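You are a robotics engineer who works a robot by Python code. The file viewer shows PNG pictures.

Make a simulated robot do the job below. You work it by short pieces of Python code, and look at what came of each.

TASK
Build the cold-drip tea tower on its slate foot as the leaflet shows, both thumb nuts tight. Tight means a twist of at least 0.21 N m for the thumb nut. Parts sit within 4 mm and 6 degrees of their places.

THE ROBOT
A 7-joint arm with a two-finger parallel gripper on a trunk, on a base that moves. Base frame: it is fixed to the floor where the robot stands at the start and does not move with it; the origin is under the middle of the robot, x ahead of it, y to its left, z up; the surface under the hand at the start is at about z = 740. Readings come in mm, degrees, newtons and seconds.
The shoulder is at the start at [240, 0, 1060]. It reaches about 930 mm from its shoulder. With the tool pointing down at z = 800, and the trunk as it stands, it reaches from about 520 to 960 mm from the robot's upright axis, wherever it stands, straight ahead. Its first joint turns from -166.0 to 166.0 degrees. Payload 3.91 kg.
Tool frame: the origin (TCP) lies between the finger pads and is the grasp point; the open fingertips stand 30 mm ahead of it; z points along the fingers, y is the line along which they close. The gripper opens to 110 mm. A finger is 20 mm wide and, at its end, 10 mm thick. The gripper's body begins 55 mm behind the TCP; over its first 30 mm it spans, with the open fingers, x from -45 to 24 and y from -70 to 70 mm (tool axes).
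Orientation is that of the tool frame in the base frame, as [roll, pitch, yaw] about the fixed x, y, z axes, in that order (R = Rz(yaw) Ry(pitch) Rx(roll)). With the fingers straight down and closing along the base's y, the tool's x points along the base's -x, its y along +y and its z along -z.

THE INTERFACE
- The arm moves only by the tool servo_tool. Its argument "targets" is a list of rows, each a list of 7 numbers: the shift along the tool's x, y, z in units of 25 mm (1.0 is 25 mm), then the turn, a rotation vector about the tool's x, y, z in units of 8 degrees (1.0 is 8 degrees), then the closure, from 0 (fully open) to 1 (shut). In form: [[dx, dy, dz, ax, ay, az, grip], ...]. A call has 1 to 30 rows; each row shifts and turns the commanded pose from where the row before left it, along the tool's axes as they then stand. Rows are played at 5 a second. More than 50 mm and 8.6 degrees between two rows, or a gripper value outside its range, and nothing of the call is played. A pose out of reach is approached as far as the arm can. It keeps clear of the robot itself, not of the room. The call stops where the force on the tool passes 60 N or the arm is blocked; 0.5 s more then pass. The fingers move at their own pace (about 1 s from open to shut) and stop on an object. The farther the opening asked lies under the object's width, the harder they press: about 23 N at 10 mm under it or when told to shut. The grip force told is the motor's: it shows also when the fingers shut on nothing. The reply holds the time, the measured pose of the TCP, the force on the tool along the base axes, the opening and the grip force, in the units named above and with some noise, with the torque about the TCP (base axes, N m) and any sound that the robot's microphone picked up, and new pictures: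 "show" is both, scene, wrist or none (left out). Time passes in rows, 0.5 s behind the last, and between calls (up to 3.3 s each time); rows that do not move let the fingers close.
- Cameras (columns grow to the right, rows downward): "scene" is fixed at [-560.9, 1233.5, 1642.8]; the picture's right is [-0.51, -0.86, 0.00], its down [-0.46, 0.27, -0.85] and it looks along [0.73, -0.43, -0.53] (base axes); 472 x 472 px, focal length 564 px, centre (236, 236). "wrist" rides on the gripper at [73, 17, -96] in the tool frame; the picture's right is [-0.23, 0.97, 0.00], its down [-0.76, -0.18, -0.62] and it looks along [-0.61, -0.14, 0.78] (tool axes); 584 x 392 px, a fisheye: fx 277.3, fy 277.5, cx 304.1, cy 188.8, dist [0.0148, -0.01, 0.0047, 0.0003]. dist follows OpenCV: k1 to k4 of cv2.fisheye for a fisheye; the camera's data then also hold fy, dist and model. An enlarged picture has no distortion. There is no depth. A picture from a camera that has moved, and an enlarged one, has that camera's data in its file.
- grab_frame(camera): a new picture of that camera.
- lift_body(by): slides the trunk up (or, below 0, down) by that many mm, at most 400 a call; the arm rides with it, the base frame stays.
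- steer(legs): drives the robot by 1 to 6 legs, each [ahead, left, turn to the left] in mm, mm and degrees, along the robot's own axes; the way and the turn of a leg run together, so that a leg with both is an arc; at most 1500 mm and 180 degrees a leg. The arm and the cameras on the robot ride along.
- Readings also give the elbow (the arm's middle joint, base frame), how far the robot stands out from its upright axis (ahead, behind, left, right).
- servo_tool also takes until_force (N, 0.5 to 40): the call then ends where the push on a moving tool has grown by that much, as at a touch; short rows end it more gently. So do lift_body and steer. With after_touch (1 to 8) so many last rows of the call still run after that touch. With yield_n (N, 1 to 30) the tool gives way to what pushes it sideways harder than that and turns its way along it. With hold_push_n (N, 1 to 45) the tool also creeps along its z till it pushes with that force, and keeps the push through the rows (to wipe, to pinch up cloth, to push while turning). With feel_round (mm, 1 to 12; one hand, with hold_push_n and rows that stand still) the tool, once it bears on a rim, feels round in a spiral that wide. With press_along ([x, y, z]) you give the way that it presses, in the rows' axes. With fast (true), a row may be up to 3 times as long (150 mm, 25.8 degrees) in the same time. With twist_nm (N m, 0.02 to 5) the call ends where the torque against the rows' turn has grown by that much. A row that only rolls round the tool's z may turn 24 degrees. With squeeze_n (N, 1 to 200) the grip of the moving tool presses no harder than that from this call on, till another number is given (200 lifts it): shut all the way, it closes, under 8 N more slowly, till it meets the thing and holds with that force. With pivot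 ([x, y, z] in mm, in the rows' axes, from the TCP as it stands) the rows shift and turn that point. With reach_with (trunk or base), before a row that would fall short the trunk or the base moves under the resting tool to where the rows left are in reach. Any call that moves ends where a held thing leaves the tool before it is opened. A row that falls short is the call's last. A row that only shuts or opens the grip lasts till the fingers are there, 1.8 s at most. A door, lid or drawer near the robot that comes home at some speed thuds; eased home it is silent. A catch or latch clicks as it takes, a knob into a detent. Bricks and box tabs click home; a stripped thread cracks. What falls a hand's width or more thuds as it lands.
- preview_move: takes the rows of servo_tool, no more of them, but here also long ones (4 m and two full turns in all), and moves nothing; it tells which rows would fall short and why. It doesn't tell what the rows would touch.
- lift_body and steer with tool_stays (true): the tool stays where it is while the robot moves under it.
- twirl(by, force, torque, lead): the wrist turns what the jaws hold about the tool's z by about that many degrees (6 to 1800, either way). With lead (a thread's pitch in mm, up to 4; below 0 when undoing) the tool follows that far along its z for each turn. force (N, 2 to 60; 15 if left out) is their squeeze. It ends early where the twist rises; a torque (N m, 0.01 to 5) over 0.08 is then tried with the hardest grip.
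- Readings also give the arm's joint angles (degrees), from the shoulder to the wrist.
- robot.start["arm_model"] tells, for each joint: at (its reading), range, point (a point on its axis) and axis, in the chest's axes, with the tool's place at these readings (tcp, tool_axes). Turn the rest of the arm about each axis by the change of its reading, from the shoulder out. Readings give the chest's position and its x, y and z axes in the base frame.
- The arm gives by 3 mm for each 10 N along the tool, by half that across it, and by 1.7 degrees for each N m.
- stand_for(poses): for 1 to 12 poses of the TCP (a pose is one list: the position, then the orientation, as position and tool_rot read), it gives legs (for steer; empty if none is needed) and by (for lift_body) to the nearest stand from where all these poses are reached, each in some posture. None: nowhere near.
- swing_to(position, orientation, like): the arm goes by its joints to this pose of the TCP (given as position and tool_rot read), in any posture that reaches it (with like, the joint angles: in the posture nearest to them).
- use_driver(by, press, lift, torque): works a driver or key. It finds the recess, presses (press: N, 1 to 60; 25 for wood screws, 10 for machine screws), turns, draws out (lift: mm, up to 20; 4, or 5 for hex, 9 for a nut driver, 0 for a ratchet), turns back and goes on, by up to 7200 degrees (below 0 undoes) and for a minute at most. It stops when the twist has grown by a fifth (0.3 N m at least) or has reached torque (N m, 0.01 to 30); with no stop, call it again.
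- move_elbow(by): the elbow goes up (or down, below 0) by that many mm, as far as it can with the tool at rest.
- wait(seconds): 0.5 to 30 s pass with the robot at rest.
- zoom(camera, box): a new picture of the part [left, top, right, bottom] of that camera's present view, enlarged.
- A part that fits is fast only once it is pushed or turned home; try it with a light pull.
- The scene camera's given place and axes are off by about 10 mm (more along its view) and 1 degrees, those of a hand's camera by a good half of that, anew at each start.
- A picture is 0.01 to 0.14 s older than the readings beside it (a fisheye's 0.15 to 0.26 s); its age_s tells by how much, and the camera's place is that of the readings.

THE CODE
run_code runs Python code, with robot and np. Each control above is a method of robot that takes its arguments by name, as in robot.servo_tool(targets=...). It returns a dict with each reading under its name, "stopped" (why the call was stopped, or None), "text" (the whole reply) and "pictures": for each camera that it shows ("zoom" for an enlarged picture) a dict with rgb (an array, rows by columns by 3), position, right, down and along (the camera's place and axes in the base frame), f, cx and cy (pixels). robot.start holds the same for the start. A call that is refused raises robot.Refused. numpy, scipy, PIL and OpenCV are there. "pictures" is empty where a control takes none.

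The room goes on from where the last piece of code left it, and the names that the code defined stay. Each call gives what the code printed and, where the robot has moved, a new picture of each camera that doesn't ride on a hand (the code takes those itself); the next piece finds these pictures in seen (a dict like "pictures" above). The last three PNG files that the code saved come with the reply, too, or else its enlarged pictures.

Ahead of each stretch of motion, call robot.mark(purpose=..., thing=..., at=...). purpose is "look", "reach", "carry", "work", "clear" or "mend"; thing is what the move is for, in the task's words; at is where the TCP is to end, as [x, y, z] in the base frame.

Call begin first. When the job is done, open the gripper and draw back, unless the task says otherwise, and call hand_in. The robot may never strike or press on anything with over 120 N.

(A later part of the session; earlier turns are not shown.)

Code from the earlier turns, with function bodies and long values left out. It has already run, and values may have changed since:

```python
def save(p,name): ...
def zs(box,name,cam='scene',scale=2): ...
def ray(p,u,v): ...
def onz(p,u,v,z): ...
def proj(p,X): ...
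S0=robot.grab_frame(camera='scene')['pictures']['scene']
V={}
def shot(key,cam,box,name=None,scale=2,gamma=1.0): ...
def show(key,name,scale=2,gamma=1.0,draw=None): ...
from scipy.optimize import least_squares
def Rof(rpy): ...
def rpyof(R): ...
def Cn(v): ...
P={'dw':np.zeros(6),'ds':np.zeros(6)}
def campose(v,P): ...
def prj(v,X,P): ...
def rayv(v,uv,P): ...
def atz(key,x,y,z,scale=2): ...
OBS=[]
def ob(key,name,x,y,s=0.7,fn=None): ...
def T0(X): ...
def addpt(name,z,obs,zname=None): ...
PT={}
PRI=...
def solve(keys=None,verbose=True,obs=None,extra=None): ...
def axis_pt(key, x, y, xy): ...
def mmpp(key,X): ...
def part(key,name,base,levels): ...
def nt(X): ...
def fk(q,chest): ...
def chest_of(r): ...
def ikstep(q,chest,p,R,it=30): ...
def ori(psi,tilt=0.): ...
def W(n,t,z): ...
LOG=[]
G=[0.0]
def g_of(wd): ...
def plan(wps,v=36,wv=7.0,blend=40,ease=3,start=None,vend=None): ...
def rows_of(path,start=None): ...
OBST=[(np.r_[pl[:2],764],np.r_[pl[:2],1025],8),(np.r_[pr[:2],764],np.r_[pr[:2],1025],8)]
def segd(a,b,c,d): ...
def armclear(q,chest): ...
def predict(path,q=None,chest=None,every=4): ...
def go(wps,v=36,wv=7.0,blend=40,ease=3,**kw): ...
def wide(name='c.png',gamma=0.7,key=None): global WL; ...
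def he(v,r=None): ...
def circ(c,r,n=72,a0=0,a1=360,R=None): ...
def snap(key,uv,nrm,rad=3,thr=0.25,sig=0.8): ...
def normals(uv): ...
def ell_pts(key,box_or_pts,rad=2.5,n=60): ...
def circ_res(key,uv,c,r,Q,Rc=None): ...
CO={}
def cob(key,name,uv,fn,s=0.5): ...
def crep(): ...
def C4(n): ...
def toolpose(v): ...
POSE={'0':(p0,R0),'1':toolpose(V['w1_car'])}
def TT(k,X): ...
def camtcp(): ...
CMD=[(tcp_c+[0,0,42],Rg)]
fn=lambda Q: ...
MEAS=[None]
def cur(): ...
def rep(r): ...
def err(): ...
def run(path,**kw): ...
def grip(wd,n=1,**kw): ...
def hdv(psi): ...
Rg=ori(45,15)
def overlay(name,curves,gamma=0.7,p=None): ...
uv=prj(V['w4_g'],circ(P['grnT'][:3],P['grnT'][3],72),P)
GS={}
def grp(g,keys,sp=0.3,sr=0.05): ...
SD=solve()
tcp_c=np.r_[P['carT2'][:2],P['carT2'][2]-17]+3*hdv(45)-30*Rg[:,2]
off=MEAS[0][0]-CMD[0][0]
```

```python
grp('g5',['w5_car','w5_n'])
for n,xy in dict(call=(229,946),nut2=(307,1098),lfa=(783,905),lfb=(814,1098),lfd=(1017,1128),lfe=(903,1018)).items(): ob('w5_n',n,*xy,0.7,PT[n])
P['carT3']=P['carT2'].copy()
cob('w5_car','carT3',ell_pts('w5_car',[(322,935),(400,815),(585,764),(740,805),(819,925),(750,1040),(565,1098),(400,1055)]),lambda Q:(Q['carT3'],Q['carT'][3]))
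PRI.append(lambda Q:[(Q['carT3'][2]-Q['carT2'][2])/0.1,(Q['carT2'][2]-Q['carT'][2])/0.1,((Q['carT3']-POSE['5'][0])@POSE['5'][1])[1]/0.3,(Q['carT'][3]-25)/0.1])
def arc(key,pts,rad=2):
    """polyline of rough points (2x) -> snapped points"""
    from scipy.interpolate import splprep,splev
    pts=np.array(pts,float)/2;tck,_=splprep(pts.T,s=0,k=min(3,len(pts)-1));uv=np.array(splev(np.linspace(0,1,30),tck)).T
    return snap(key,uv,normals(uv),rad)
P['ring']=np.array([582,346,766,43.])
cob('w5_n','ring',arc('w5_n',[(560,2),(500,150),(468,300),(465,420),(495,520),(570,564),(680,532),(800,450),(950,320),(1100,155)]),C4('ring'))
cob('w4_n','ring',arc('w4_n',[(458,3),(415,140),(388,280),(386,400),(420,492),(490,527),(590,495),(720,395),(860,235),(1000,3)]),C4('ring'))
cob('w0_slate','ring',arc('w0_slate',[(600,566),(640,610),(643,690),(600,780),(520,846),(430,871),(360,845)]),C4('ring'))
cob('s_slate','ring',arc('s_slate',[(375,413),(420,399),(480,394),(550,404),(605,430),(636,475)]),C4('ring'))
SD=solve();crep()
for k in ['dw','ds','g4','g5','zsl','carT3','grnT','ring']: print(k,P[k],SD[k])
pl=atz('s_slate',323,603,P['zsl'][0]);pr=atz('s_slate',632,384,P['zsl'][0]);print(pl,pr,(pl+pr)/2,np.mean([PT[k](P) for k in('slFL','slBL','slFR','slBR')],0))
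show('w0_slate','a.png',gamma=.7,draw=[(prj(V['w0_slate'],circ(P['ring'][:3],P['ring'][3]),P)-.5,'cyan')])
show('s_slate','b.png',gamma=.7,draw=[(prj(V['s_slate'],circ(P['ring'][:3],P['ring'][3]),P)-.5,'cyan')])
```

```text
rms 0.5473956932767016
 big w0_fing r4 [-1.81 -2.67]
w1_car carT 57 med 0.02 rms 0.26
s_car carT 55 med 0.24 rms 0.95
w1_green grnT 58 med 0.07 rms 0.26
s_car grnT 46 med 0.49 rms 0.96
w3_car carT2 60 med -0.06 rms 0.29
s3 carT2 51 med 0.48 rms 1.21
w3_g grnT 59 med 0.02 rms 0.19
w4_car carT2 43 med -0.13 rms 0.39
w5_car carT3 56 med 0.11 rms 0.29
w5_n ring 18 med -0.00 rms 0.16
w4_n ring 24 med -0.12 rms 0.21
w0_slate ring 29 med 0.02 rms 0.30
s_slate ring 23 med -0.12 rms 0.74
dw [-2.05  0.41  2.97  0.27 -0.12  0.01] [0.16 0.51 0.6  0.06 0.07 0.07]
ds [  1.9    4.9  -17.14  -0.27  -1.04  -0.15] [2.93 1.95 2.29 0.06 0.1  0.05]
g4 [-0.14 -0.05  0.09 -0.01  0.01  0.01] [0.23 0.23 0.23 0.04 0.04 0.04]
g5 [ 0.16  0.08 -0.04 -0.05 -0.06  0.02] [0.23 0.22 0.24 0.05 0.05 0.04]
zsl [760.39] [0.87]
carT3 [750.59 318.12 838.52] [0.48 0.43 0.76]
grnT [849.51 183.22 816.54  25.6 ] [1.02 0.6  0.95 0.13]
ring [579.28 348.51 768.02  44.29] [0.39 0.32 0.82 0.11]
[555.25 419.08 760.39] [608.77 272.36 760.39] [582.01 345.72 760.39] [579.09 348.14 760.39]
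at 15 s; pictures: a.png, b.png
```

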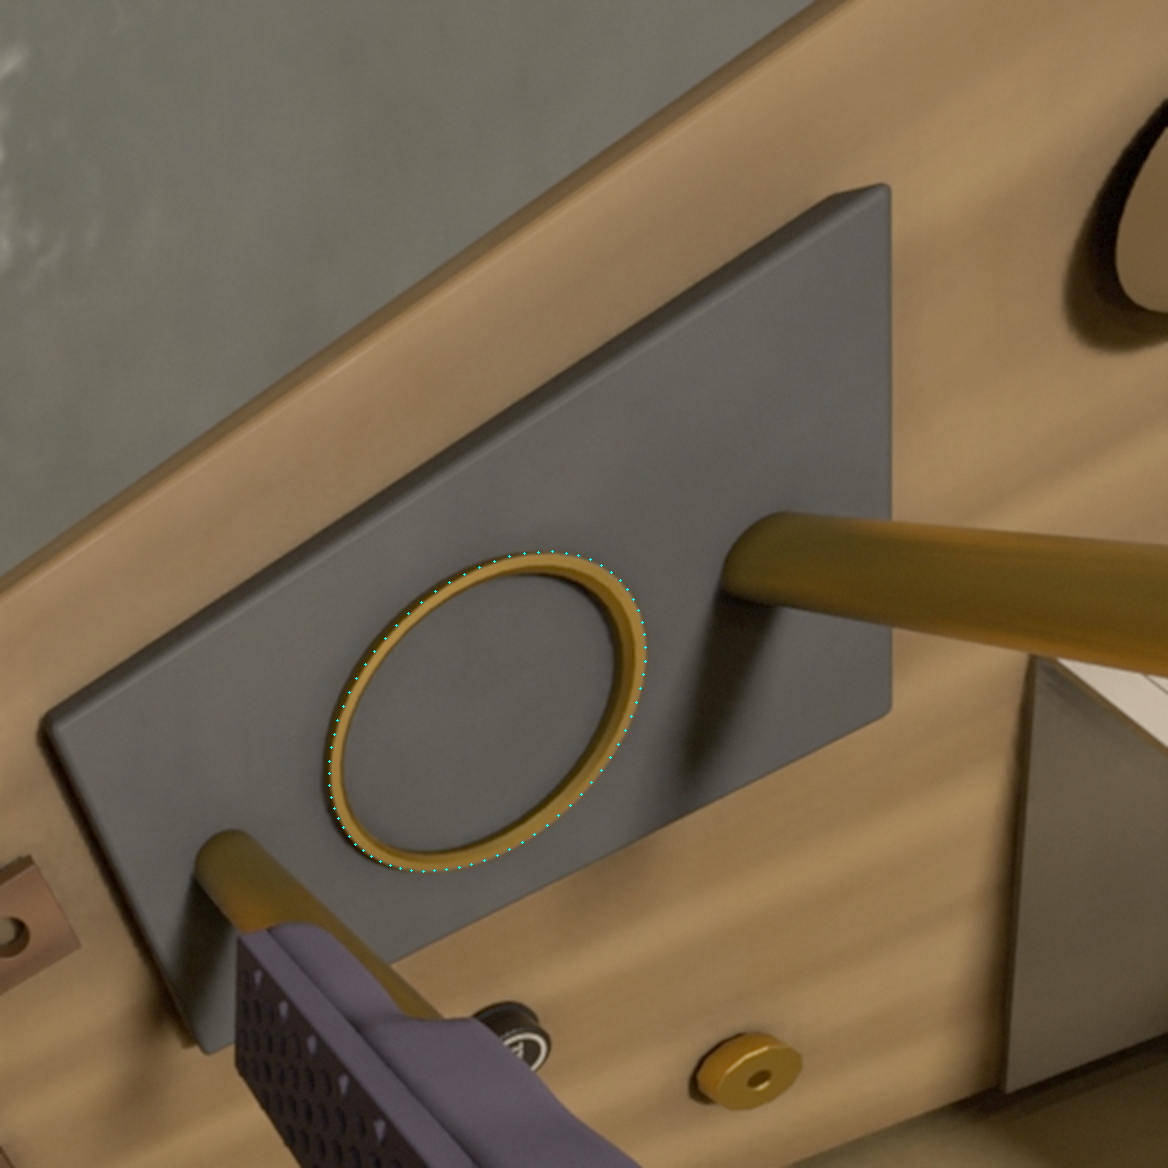

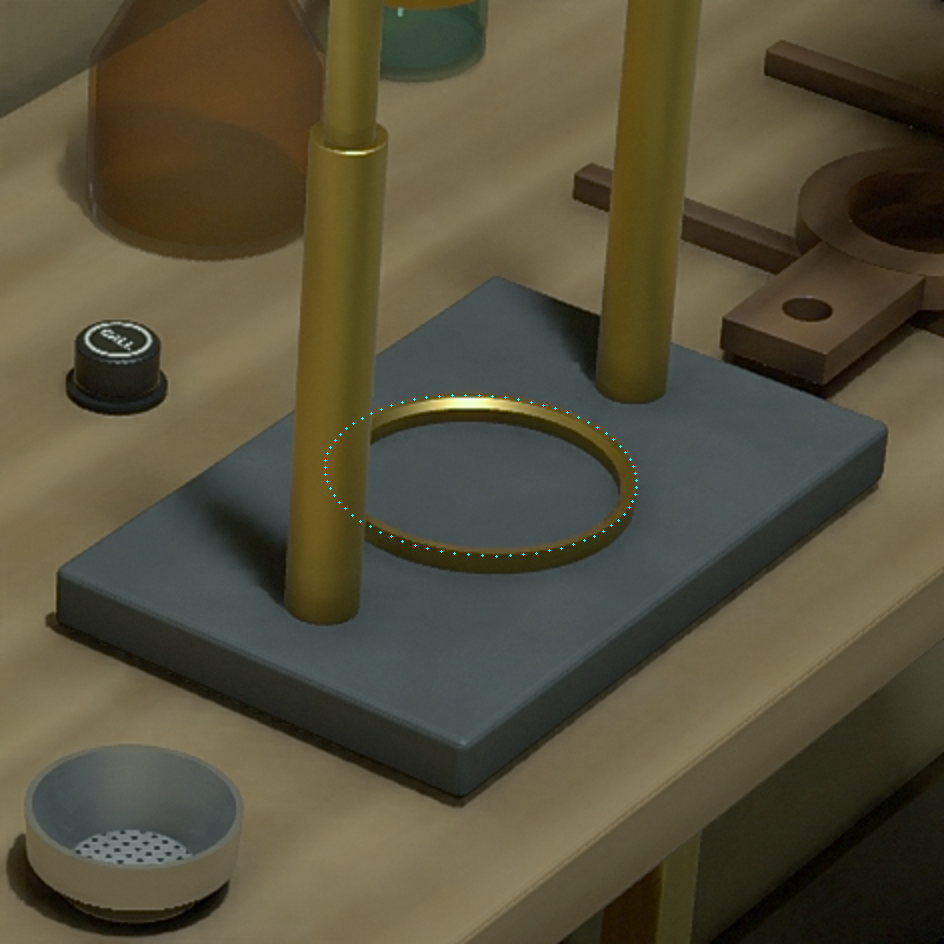

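```python
def go(wps,v=36,wv=7.0,blend=40,ease=3,settle=0,**kw):
    path=plan(wps,v,wv,blend,ease); return run(path+[path[-1]]*settle,**kw)
PSI=20.0
TW=P['ring'][:2].copy()
def setposts(c,ang=110.0,half=78.0):
    global pl,pr
    u=hdv(ang)[:2];pl=c+half*u;pr=c-half*u
    OBST[:]=[(np.r_[pl,764],np.r_[pl,1024],8),(np.r_[pr,764],np.r_[pr,1024],8)]
setposts(TW);print(nt(TW))
h_car=(P['carT3']-POSE['5'][0])@POSE['5'][1];print('carafe top in tool',h_car)
Rp=ori(PSI,15);tcp_p=np.r_[TW,P['carT3'][2]+21]-Rp@h_car
robot.mark(purpose='carry',thing='amber carafe',at=[float(x) for x in tcp_p])
tn,tt_=nt(tcp_p)
wps=[(cur()[0]+[0,0,110],Rg),(W(760,tt_-4,1005),ori(PSI+3,15)),(tcp_p+[0,0,115],Rp),(tcp_p+[0,0,24],Rp)]
pth=plan(wps,v=30,blend=35);predict(pth,every=0)
print('carafe-post gap',min(min(np.linalg.norm((p+R@h_car)[:2]-x) for x in(pl,pr)) for p,R,g in pth)-48)
r=go(wps,v=30,blend=35,settle=2)
wide()
shot('w6_car','wrist',[200,0,420,215],'a.png',gamma=0.7)
shot('s6','scene',[265,165,345,245],'b.png',gamma=0.6)
```

```text
[663.09 131.68]
carafe top in tool [-1.6  -0.16 13.49]
min clear 25
carafe-post gap 29.937682587865154
t 18.8 stop None pos [575.4, 347.6, 896.1] rot [180.0, 14.8, -160.2] F [0.0, -0.4, -1.4] T [0.05, -0.03, 0.0] w 49.9 gf 22.9
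  q [9.3, 85.5, -96.6, 116.2, -111.8, 85.6, -91.5] elbow [ 556. -227.] 1125.0 chest z 1155.4 clear 30 ['mean force: [0.15, 0.2, -1.81]', "joints allow a turn about the tool's z of: [280.0, -80.0]"]
  tcp [574.23 345.96 897.79] nt [657.47 131.  ] meas-cmd [-0.27 -0.97  1.66] [-0.1   0.13 -0.03]
at 19 s; pictures: scene, c.png, a.png, b.png
```

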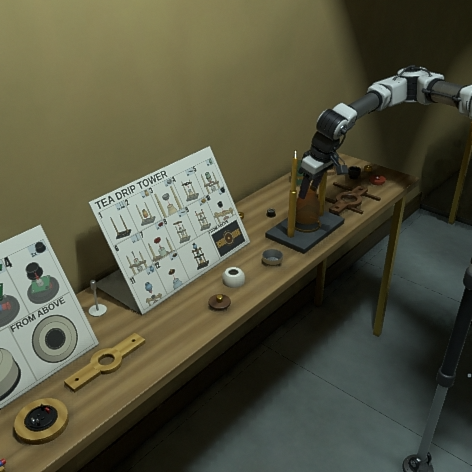

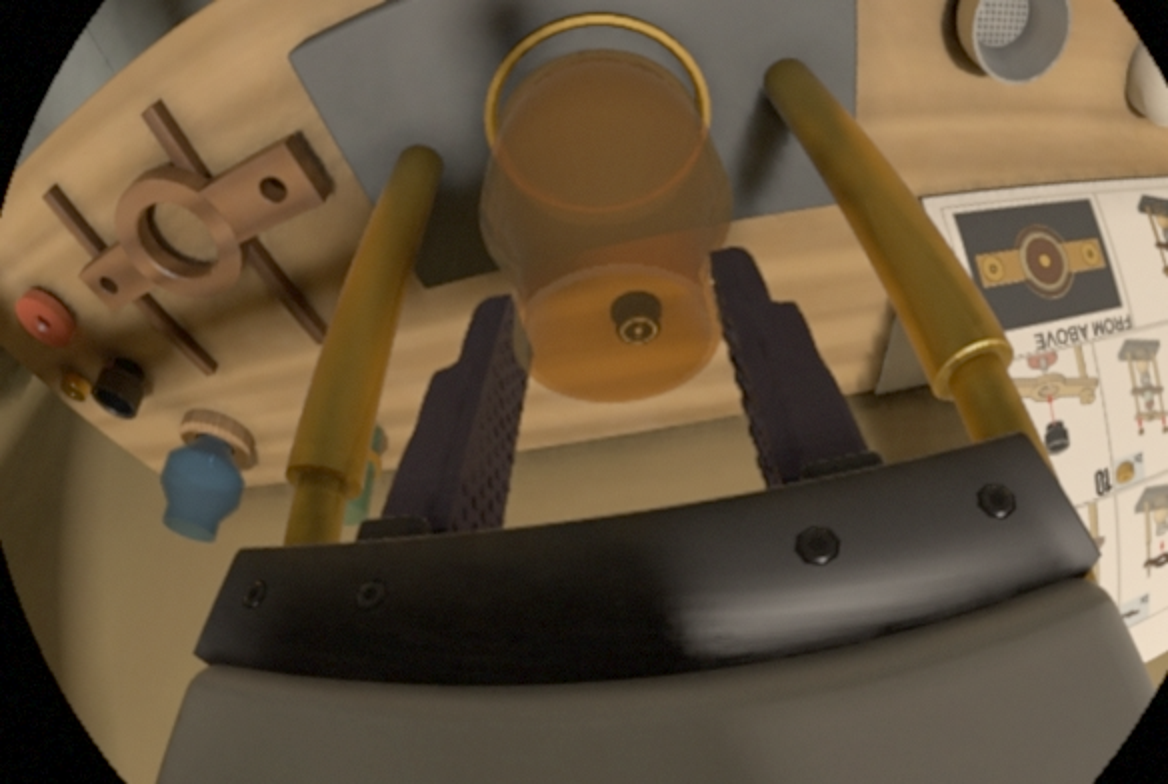

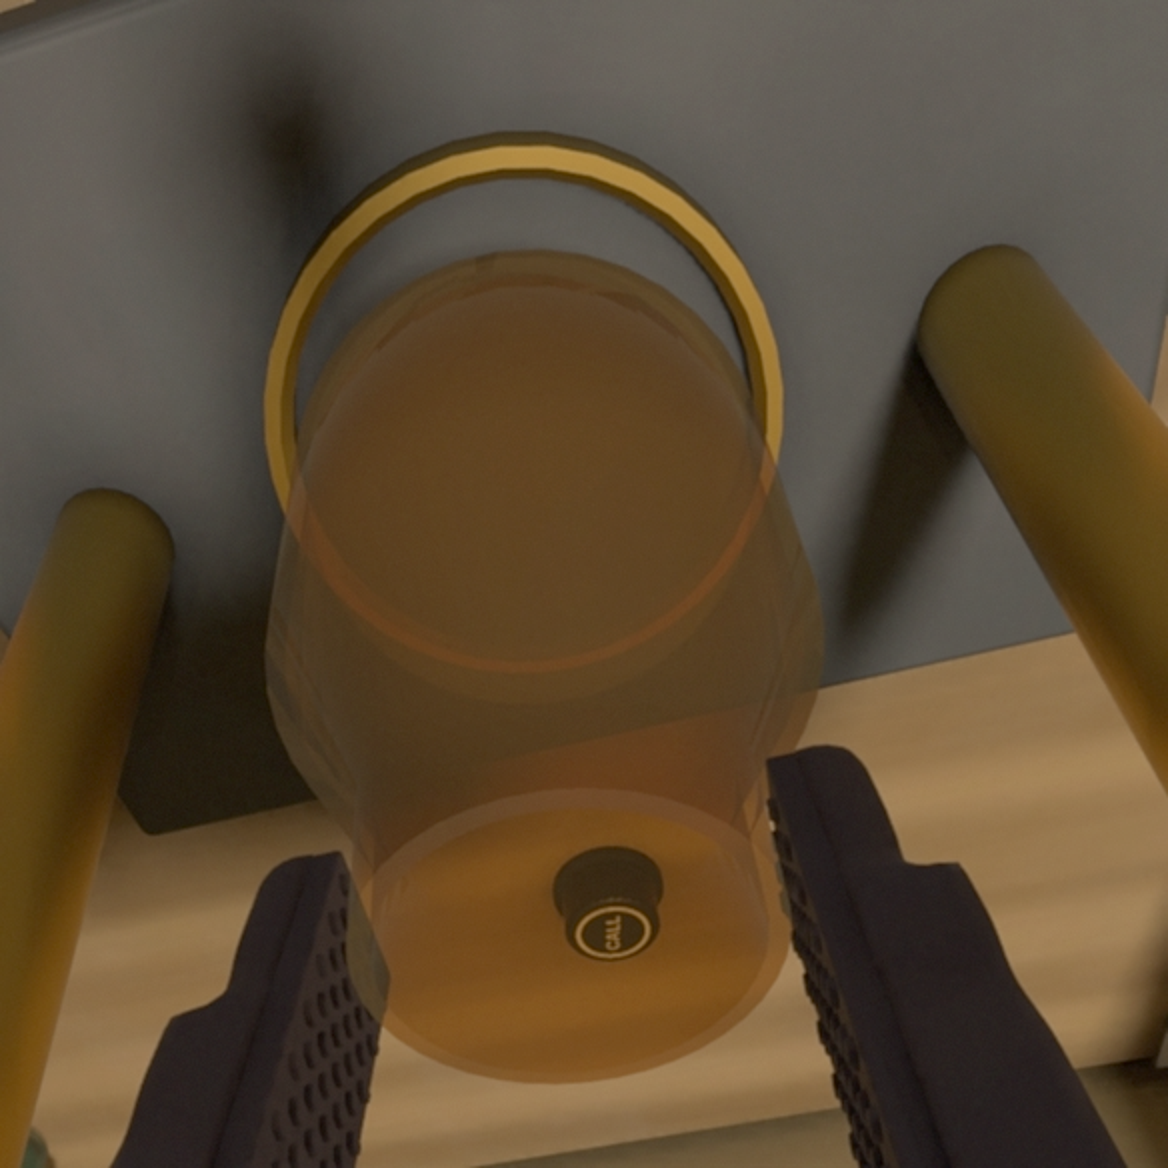

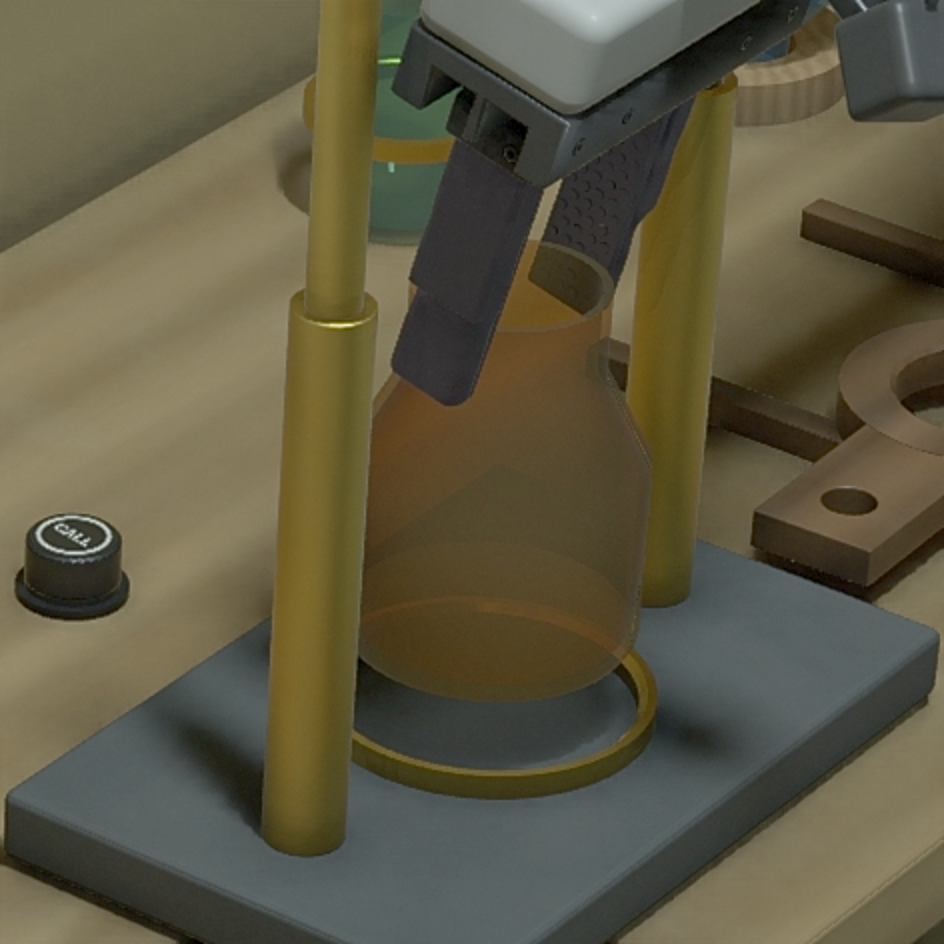

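```python
POSE['6']=MEAS[0]
shot('w6_dark','wrist',[15,40,185,200],'a.png',gamma=0.7)
shot('w6_str','wrist',[450,0,584,175],'b.png',gamma=0.7)
grp('g6',['w6_car','w6_dark','w6_str'],0.6,0.08)
cob('w6_car','ring',arc('w6_car',[(283,497),(265,410),(285,305),(345,220),(430,163),(525,145),(630,165),(715,225),(770,315),(783,400),(778,455)]),C4('ring'))
ob('w6_car','call',613,932,0.8,PT['call'])
TL=lambda k,f:(lambda Q:TT(k,f(Q)))
ob('s6','r1',544,187,0.8,TL('6',lambda Q:[Q['rail'][0],Q['rail'][1],Q['rail'][2]]))
ob('s6','s1',579,147,0.8,TL('6',lambda Q:[Q['scr'][0],Q['scr'][1],Q['scr'][3]]))
ob('s6','s2',628,117,0.8,TL('6',lambda Q:[Q['scr'][0],Q['scr'][2],Q['scr'][3]]))
ob('s6','s3',747,43,0.8,TL('6',lambda Q:[Q['scr'][0],-Q['scr'][2],Q['scr'][3]]))
SD=solve()
for k in ['dw','ds','g4','g5','g6','zsl','carT3','ring']: print(k,P[k],SD[k])
def fitcirc(obs,x0,r=None,z=None,Rc=None):
    """obs: list of (key,uv). returns [x,y,z,r]"""
    x0=np.array(x0,float);free=[0,1]+([2] if z is None else [])+([3] if r is None else [])
    if r is not None: x0[3]=r
    if z is not None: x0[2]=z
    def full(x): y=x0.copy();y[free]=x;return y
    s=least_squares(lambda x:np.concatenate([circ_res(k,uv,full(x)[:3],full(x)[3],P,Rc) for k,uv in obs]),x0[free],loss='soft_l1',f_scale=0.5)
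    print('   fit',full(s.x),'rms %.2f'%np.sqrt(np.mean(s.fun**2)),'n',len(s.fun));return full(s.x)
top=fitcirc([('w6_car',ell_pts('w6_car',[(352,940),(420,832),(575,788),(720,825),(789,925),(730,1030),(560,1083),(420,1045)]))],[579,348,884,25],r=25)
bot=fitcirc([('w6_car',arc('w6_car',[(318,392),(370,315),(450,265),(530,250),(620,268),(700,330),(742,395)])),('s6',arc('s6',[(362,662),(410,690),(490,703),(570,691),(625,660)]))],[579,348,786,38])
print(TT('6',h_car))
```

```text
rms 0.5505620992538424
 big w0_fing r4 [-1.7  -2.23]
dw [-1.99  0.42  2.5   0.23 -0.16  0.1 ] [0.15 0.52 0.54 0.06 0.06 0.06]
ds [  1.85   1.73 -12.71  -0.32  -1.    -0.07] [2.64 1.63 1.71 0.05 0.09 0.04]
g4 [-0.13 -0.19  0.26 -0.01  0.01  0.02] [0.22 0.23 0.23 0.04 0.04 0.04]
g5 [ 0.12 -0.03  0.23 -0.05 -0.06  0.02] [0.22 0.21 0.23 0.04 0.05 0.04]
g6 [-0.3   0.11 -0.21  0.    0.03 -0.02] [0.38 0.31 0.44 0.07 0.07 0.07]
zsl [761.86] [0.75]
carT3 [749.87 317.49 839.66] [0.42 0.37 0.68]
ring [579.41 348.11 769.39  44.16] [0.38 0.29 0.71 0.08]
   fit [579.31 347.83 884.22  25.  ] rms 0.18 n 56
   fit [579.16 347.73 787.74  37.16] rms 0.76 n 51
[578.98 347.51 885.16]
at 19 s; pictures: a.png, b.png
```

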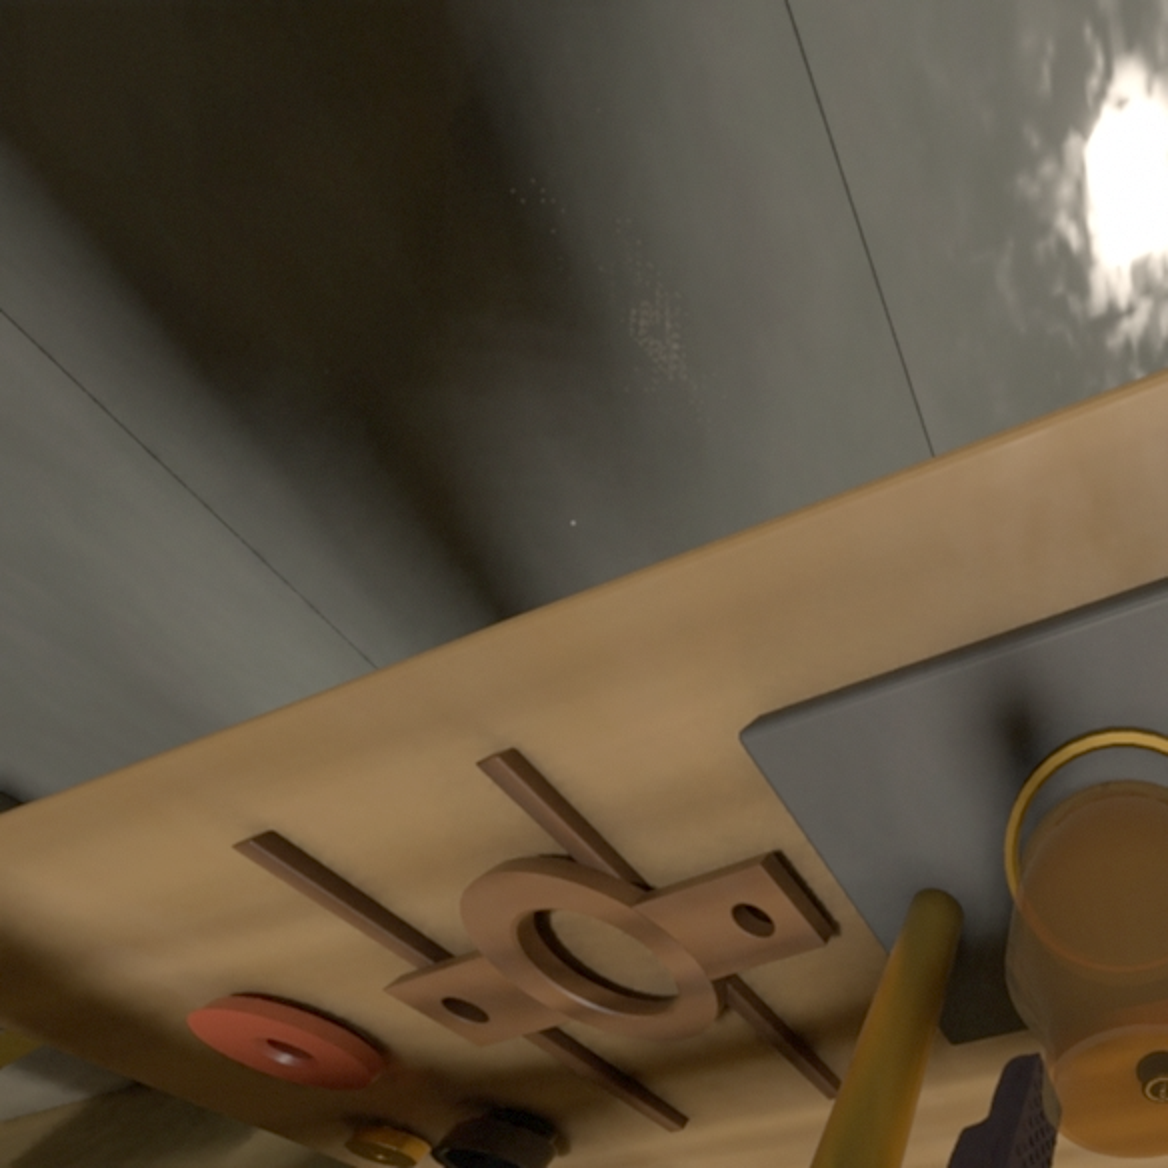

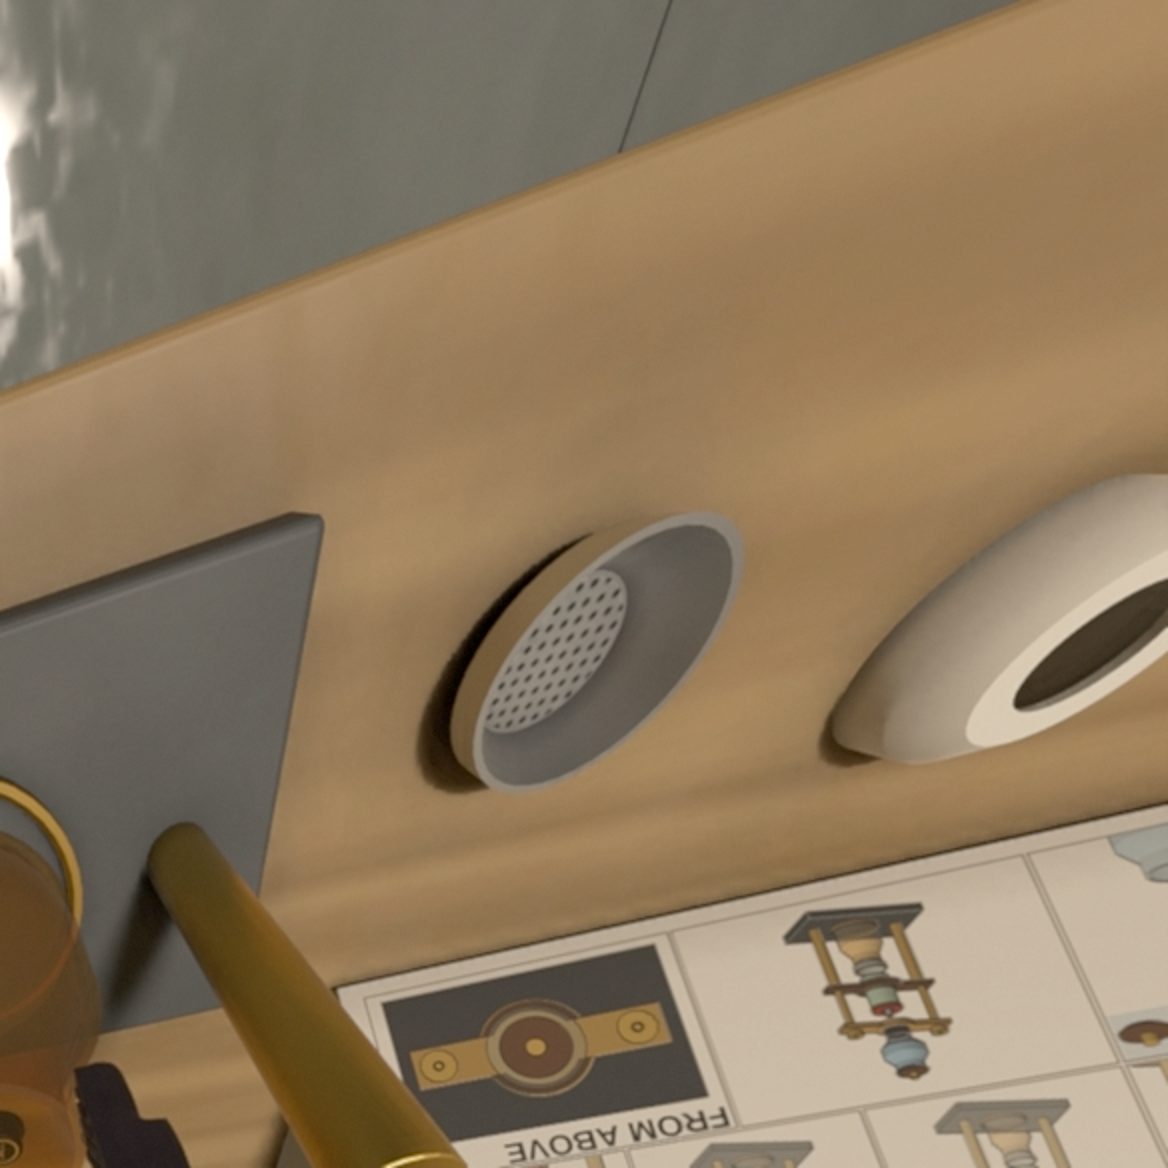

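```python
for n,xy in dict(dhL=(753,919),dhR=(465,1010),dcFL=(761,863),dcBL=(826,944),dcFR=(387,989)).items(): ob('w6_dark',n,*xy,0.8,PT[n])
for n,xy in dict(lfa=(383,1001),lfd=(708,1098),lfe=(536,1047)).items(): ob('w6_str',n,*xy,0.7,PT[n])
P['str']=np.array([495,522,764,28.7])
cob('w6_str','str',ell_pts('w6_str',[(473,745),(500,662),(580,568),(690,513),(744,560),(700,660),(610,752),(515,792)]),C4('str'))
cob('s_str','str',ell_pts('s_str',[(654,207),(690,163),(764,146),(840,164),(873,208),(838,252),(764,269),(688,251)]),C4('str'))
SD=solve()
for k in ['dw','ds','g6','zsl','ring','str','dhL','dhR','zdk']: print(k,P[k],SD[k])
p,R=cur()
r=go([(p+[0.2,0.3,-20],R),],v=10,ease=1)
r=go([(cur()[0]+[0,0,-9],R)],v=2,ease=0,until_force=3)
```

```text
rms 0.6145579802868234
 big w0_fing r4 [-1.75 -2.46]
dw [-2.09  0.18  2.81  0.12 -0.13  0.07] [0.14 0.51 0.53 0.06 0.06 0.05]
ds [  5.7    3.2  -13.08  -0.28  -1.14  -0.06] [2.56 1.59 1.69 0.05 0.09 0.04]
g6 [ 0.04  0.55 -0.7  -0.03  0.01 -0.2 ] [0.33 0.29 0.36 0.06 0.07 0.05]
zsl [761.58] [0.74]
ring [579.99 348.06 769.32  44.02] [0.36 0.29 0.7  0.07]
str [494.32 520.14 765.45  28.25] [0.41 0.45 0.72 0.1 ]
dhL [616.95 200.91] [0.55 0.34]
dhR [674.36  56.61] [0.73 0.47]
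zdk [762.15] [0.78]
t 19.9 stop None pos [575.2, 347.6, 875.9] rot [-179.9, 14.8, -160.2] F [-0.2, 0.1, -1.4] T [0.02, 0.0, 0.0] w 49.9 gf 23.0
  q [9.2, 84.3, -98.9, 115.4, -113.9, 84.0, -91.3] elbow [ 558. -225.] 1118.1 chest z 1155.4 clear 22 ["joints allow a turn about the tool's z of: [290.0, -90.0]"]
  tcp [574.46 347.95 876.41] nt [658.36 132.79] meas-cmd [-0.24  0.72  0.28] [-0.02  0.25  0.02]
t 21.4 stop stopped in row 5: the force on the tool changed by as much as was asked; the commanded pose now lies on the row's line, as far along as the tool got pos [575.3, 347.3, 872.7] rot [-179.9, 14.8, -160.1] F [-0.9, -0.5, 0.7] T [0.01, -0.03, 0.05] w 49.9 gf 23.2
  q [9.1, 84.2, -99.3, 115.3, -114.2, 83.7, -91.2] elbow [ 555. -224.] 1114.0 chest z 1155.4 clear 20 ["joints allow a turn about the tool's z of: [290.0, -90.0]", "stopped in row 5: the force on the tool changed by as much as was asked; the commanded pose now lies on the row's line, as far along as the tool got"]
  tcp [575.26 347.72 872.62] nt [659.04 132.3 ] meas-cmd [0. 0. 0.] [0. 0. 0.]
at 21 s; pictures: scene
```

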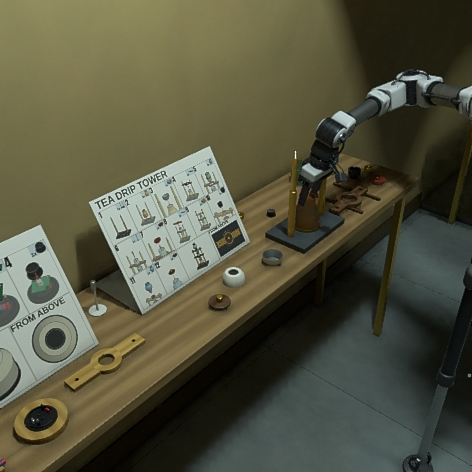

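```python
def run(path,**kw):
    for i in range(0,len(path),30):
        seg=path[i:i+30]; st=cur(); r=rep(robot.servo_tool(targets=rows_of(seg),**kw)); G[0]=seg[-1][2]
        if r['stopped'] and 'row\'s line' in r['stopped']:
            pts=[st[0]]+[s[0] for s in seg];Rs=[st[1]]+[s[1] for s in seg];best=None
            for a,b,Rb in zip(pts[:-1],pts[1:],Rs[1:]):
                u=b-a;t=np.clip((MEAS[0][0]-a)@u/max(u@u,1e-9),0,1);x=a+t*u;d=np.linalg.norm(x-MEAS[0][0])
                if best is None or d<best[0]: best=(d,x,Rb)
            CMD[0]=best[1:]
        elif r['stopped']: CMD[0]=MEAS[0]
        else: CMD[0]=(seg[-1][0],seg[-1][1])
        err()
        if r['stopped']: break
    return r
CMD[0]=(np.r_[tcp_p[:2]+[0.2,0.3],872.6],Rp)
Rs_=ori(PSI,27);tcp_s=np.r_[P['str'][:2],P['str'][2]-14]+3*hdv(PSI)-30*Rs_[:,2]
p,R=cur()
wps=[(p-32*R[:,2],R,76),(W(585,140,915),ori(PSI,20)),(W(590,300,870),Rs_,86),(tcp_s+[0,0,36]-6*Rs_[:,2],Rs_)]
q=predict(plan(wps+[(tcp_s,Rs_)],v=30,blend=30),every=3)
```

```text
0 nt [657. 132.] 877 q [   9.   84.  -99.  116. -114.   84.  -91.] elbow [ 556. -224.] 1115 clear 25 err 0.000
3 nt [612. 137.] 910 q [   9.   87.  -97.  126. -114.   89.  -82.] elbow [ 558. -224.] 1132 clear 63 err 0.000
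6 nt [587. 197.] 899 q [  -2.   86.  -99.  124. -120.   92.  -73.] elbow [ 579. -156.] 1124 clear 72 err 0.000
9 nt [590. 279.] 875 q [ -16.   84. -100.  112. -124.   92.  -70.] elbow [585. -69.] 1110 clear 61 err 0.000
12 nt [623. 319.] 819 q [ -22.   80. -104.   98. -129.   85.  -73.] elbow [577. -31.] 1084 clear 40 err 0.000
15 nt [631. 322.] 778 q [ -24.   77. -106.   93. -131.   81.  -73.] elbow [571. -24.] 1064 clear 35 err 0.000
min clear 25
at 21 s; pictures: none, as the robot has not moved
```

```python
robot.mark(purpose='clear',thing='amber carafe',at=[float(x) for x in wps[0][0]])
r=grip(76,1)
robot.mark(purpose='reach',thing='strainer',at=[float(x) for x in tcp_s])
r=go(wps,v=30,blend=30,settle=2)
wide();overlay('c.png',[circ(P['str'][:3],P['str'][3],36)])
shot('s7','scene',[255,175,345,265],'b.png',gamma=0.6)
def shotat(key,X,half=60,name=None,gamma=0.7,draw=None,cam='wrist'):
    p=WL if cam=='wrist' else S0
    c,R=campose(p,P); q=dict(p);q.update(position=c,right=R[:,0],down=R[:,1],along=R[:,2]);u,v=proj(q,X)[0]
    H,Wd=p['rgb'].shape[:2]
    shot(key,cam,[max(0,u-half),max(0,v-half),min(Wd,u+half),min(H,v+half)])
    if name: show(key,name,gamma=gamma,draw=None if draw is None else [(prj(V[key],X_,P)-.5,'cyan') for X_ in draw])
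shotat('w7',P['str'][:3],70,'a.png',draw=[circ(P['str'][:3],P['str'][3])])
```

```text
t 22.1 stop None pos [577.3, 346.3, 873.2] rot [-179.9, 14.9, -160.1] F [0.4, -0.2, 0.6] T [0.02, 0.04, 0.0] w 75.6 gf 0.1
  q [9.2, 84.2, -99.3, 115.3, -114.2, 83.6, -91.3] elbow [ 557. -224.] 1114.7 chest z 1155.5 clear 20 ['mean force: [0.0, -0.23, 0.01]', "joints allow a turn about the tool's z of: [290.0, -90.0]"]
  tcp [576.02 347.97 873.08] nt [659.84 132.28] meas-cmd [1.32 0.74 0.48] [-0.05  0.14 -0.06]
t 25.6 stop None pos [483.5, 517.3, 820.4] rot [-180.0, 26.9, -160.2] F [0.3, 0.3, -0.4] T [0.02, 0.02, 0.0] w 85.5 gf 0.0
  q [-22.8, 80.2, -103.5, 96.7, -127.9, 84.7, -73.8] elbow [575. -22.] 1084.7 chest z 1154.0 clear 39 ['mean force: [-0.35, 0.53, 0.25]', "joints allow a turn about the tool's z of: [270.0, -110.0]"]
  tcp [483.89 515.98 820.96] nt [630.06 321.56] meas-cmd [2.11 0.4  1.44] [ 0.05  0.09 -0.23]
at 26 s; pictures: scene, c.png, b.png, a.png
```

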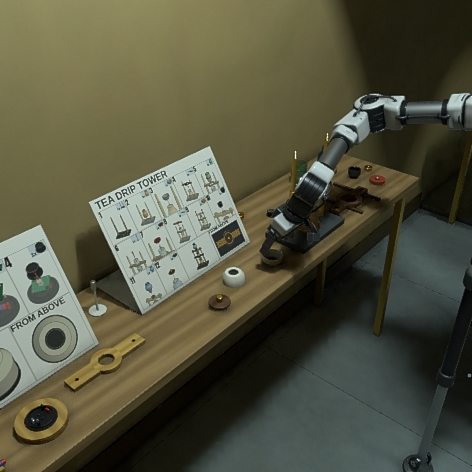

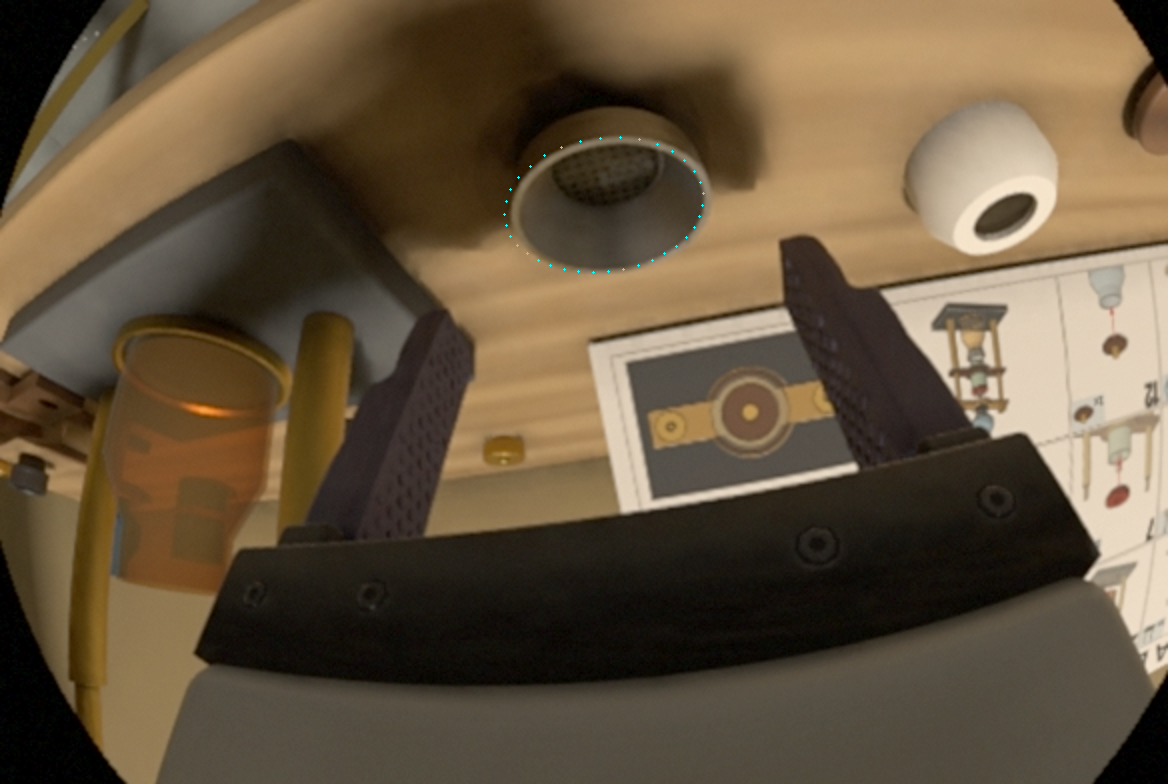

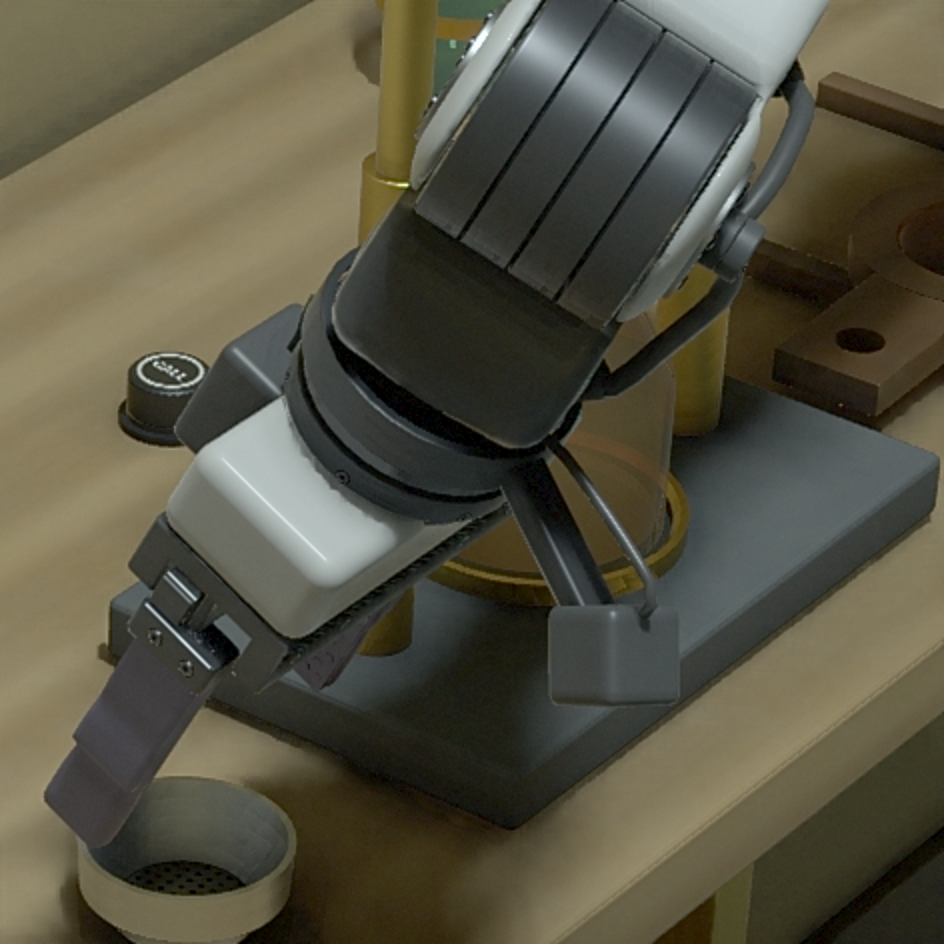

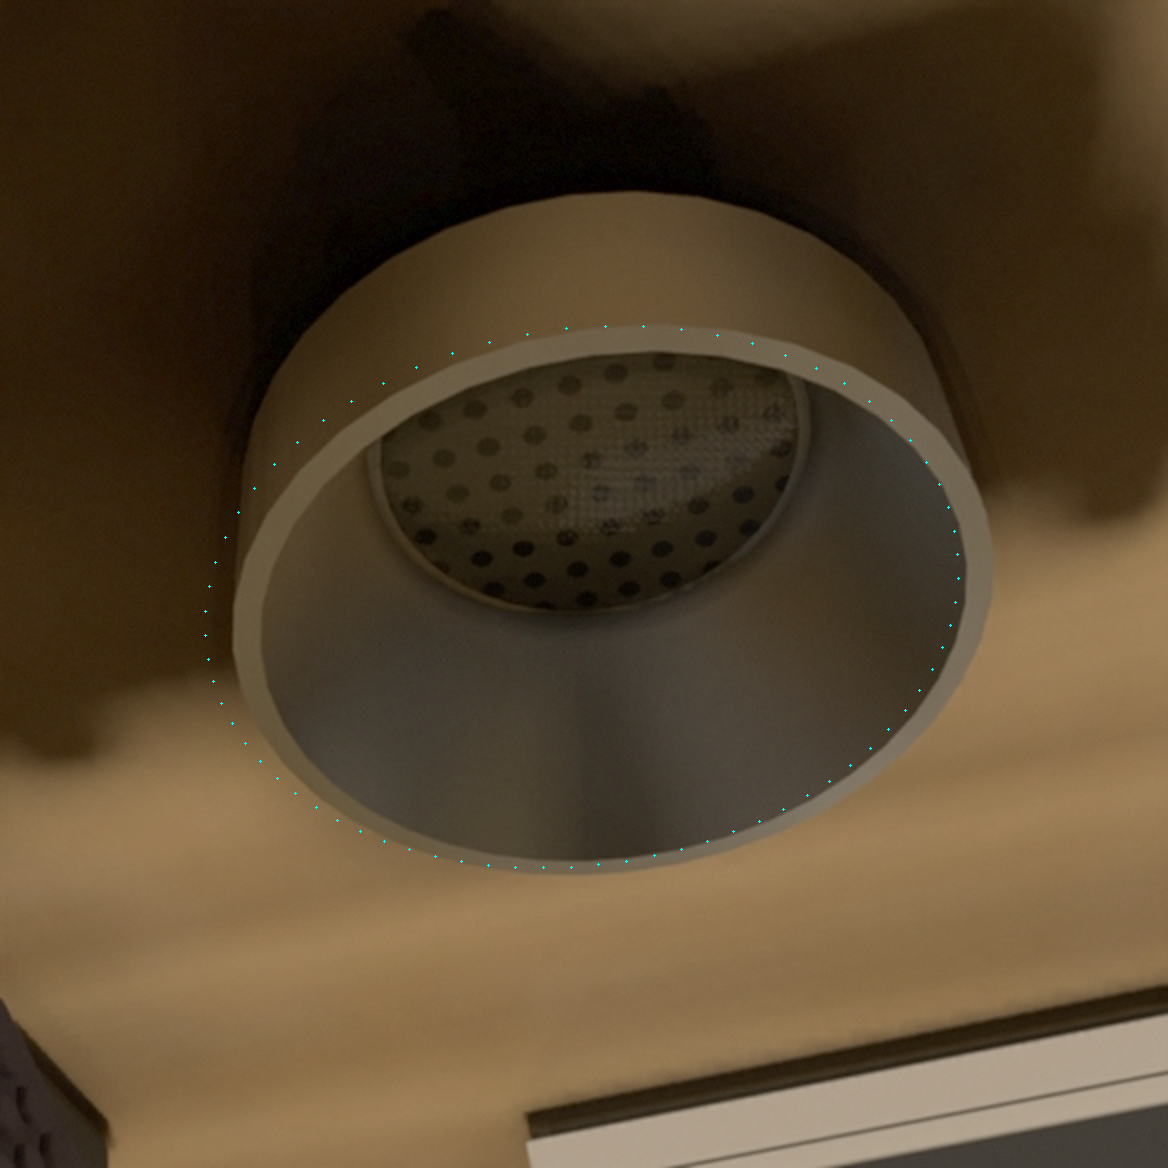

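```python
POSE['7']=MEAS[0]
shot('w7_lf','wrist',[230,150,430,270],'a.png',gamma=0.7)
shot('w7_sl','wrist',[20,60,200,240],'b.png',gamma=0.7)
cob('w7','str',ell_pts('w7',[(233,635),(300,470),(470,355),(660,324),(870,378),(993,565),(900,752),(590,874),(330,810)]),C4('str'))
grp('g7',['w7','w7_lf','w7_sl'],0.7,0.1)
print(fitcirc([('w7',CO[('w7','str')][0])],P['str'],r=P['str'][3]))
for r_ in LOG: 
    print(np.array(r_['position']),fk(r_['joint angles'],chest_of(r_))[0]-r_['position'],r_['robot x, y, heading'],r_['chest position'])
```

```text
fit [492.62 522.01 767.31  28.25] rms 0.46 n 60
[492.62 522.01 767.31  28.25]
[ 535.6  151.9 1100.7] [-0.51  0.33  0.49] [1.5, 1.9, 0.0] [140.4, -0.1, 1149.1]
[777.  282.6 949.8] [-0.19  0.81  0.82] [1.5, 1.9, 0.0] [140.3, -0.1, 1149.0]
[788.7 295.4 865.8] [-0.15  0.02 -0.09] [1.5, 1.9, 0.0] [137.7, 0.2, 1148.3]
[789.7 294.2 892.8] [-0.13 -0.84  0.49] [1.5, 1.9, 0.0] [139.5, -0.2, 1147.9]
[750.4 316.3 883.6] [-0.91 -0.73  0.09] [1.5, 1.9, 0.0] [139.5, -0.1, 1148.1]
[750.8 316.  883.8] [-1.31 -0.5  -0.08] [1.5, 1.9, 0.0] [139.5, -0.2, 1148.1]
[747.5 315.  851. ] [-0.58 -0.72  0.1 ] [1.5, 1.9, 0.0] [139.5, -0.2, 1148.1]
[747.7 315.  851.1] [-0.28 -0.86  0.71] [1.5, 1.9, 0.0] [139.5, -0.2, 1148.1]
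[575.4 347.6 896.1] [-0.14  0.17  0.01] [1.5, 1.9, 0.0] [140.3, 0.5, 1155.4]
[575.2 347.6 875.9] [ 1.55 -0.19 -0.08] [1.5, 1.9, 0.0] [140.4, 0.4, 1155.4]
[575.3 347.3 872.7] [0.99 0.45 0.2 ] [1.5, 1.9, 0.0] [140.2, 0.4, 1155.4]
[577.3 346.3 873.2] [-0.45  1.2  -0.24] [1.5, 1.9, 0.0] [140.3, 0.4, 1155.5]
[483.5 517.3 820.4] [ 0.49 -2.62 -0.55] [1.5, 1.9, 0.0] [140.0, -1.0, 1154.0]
at 26 s; pictures: a.png, b.png
```

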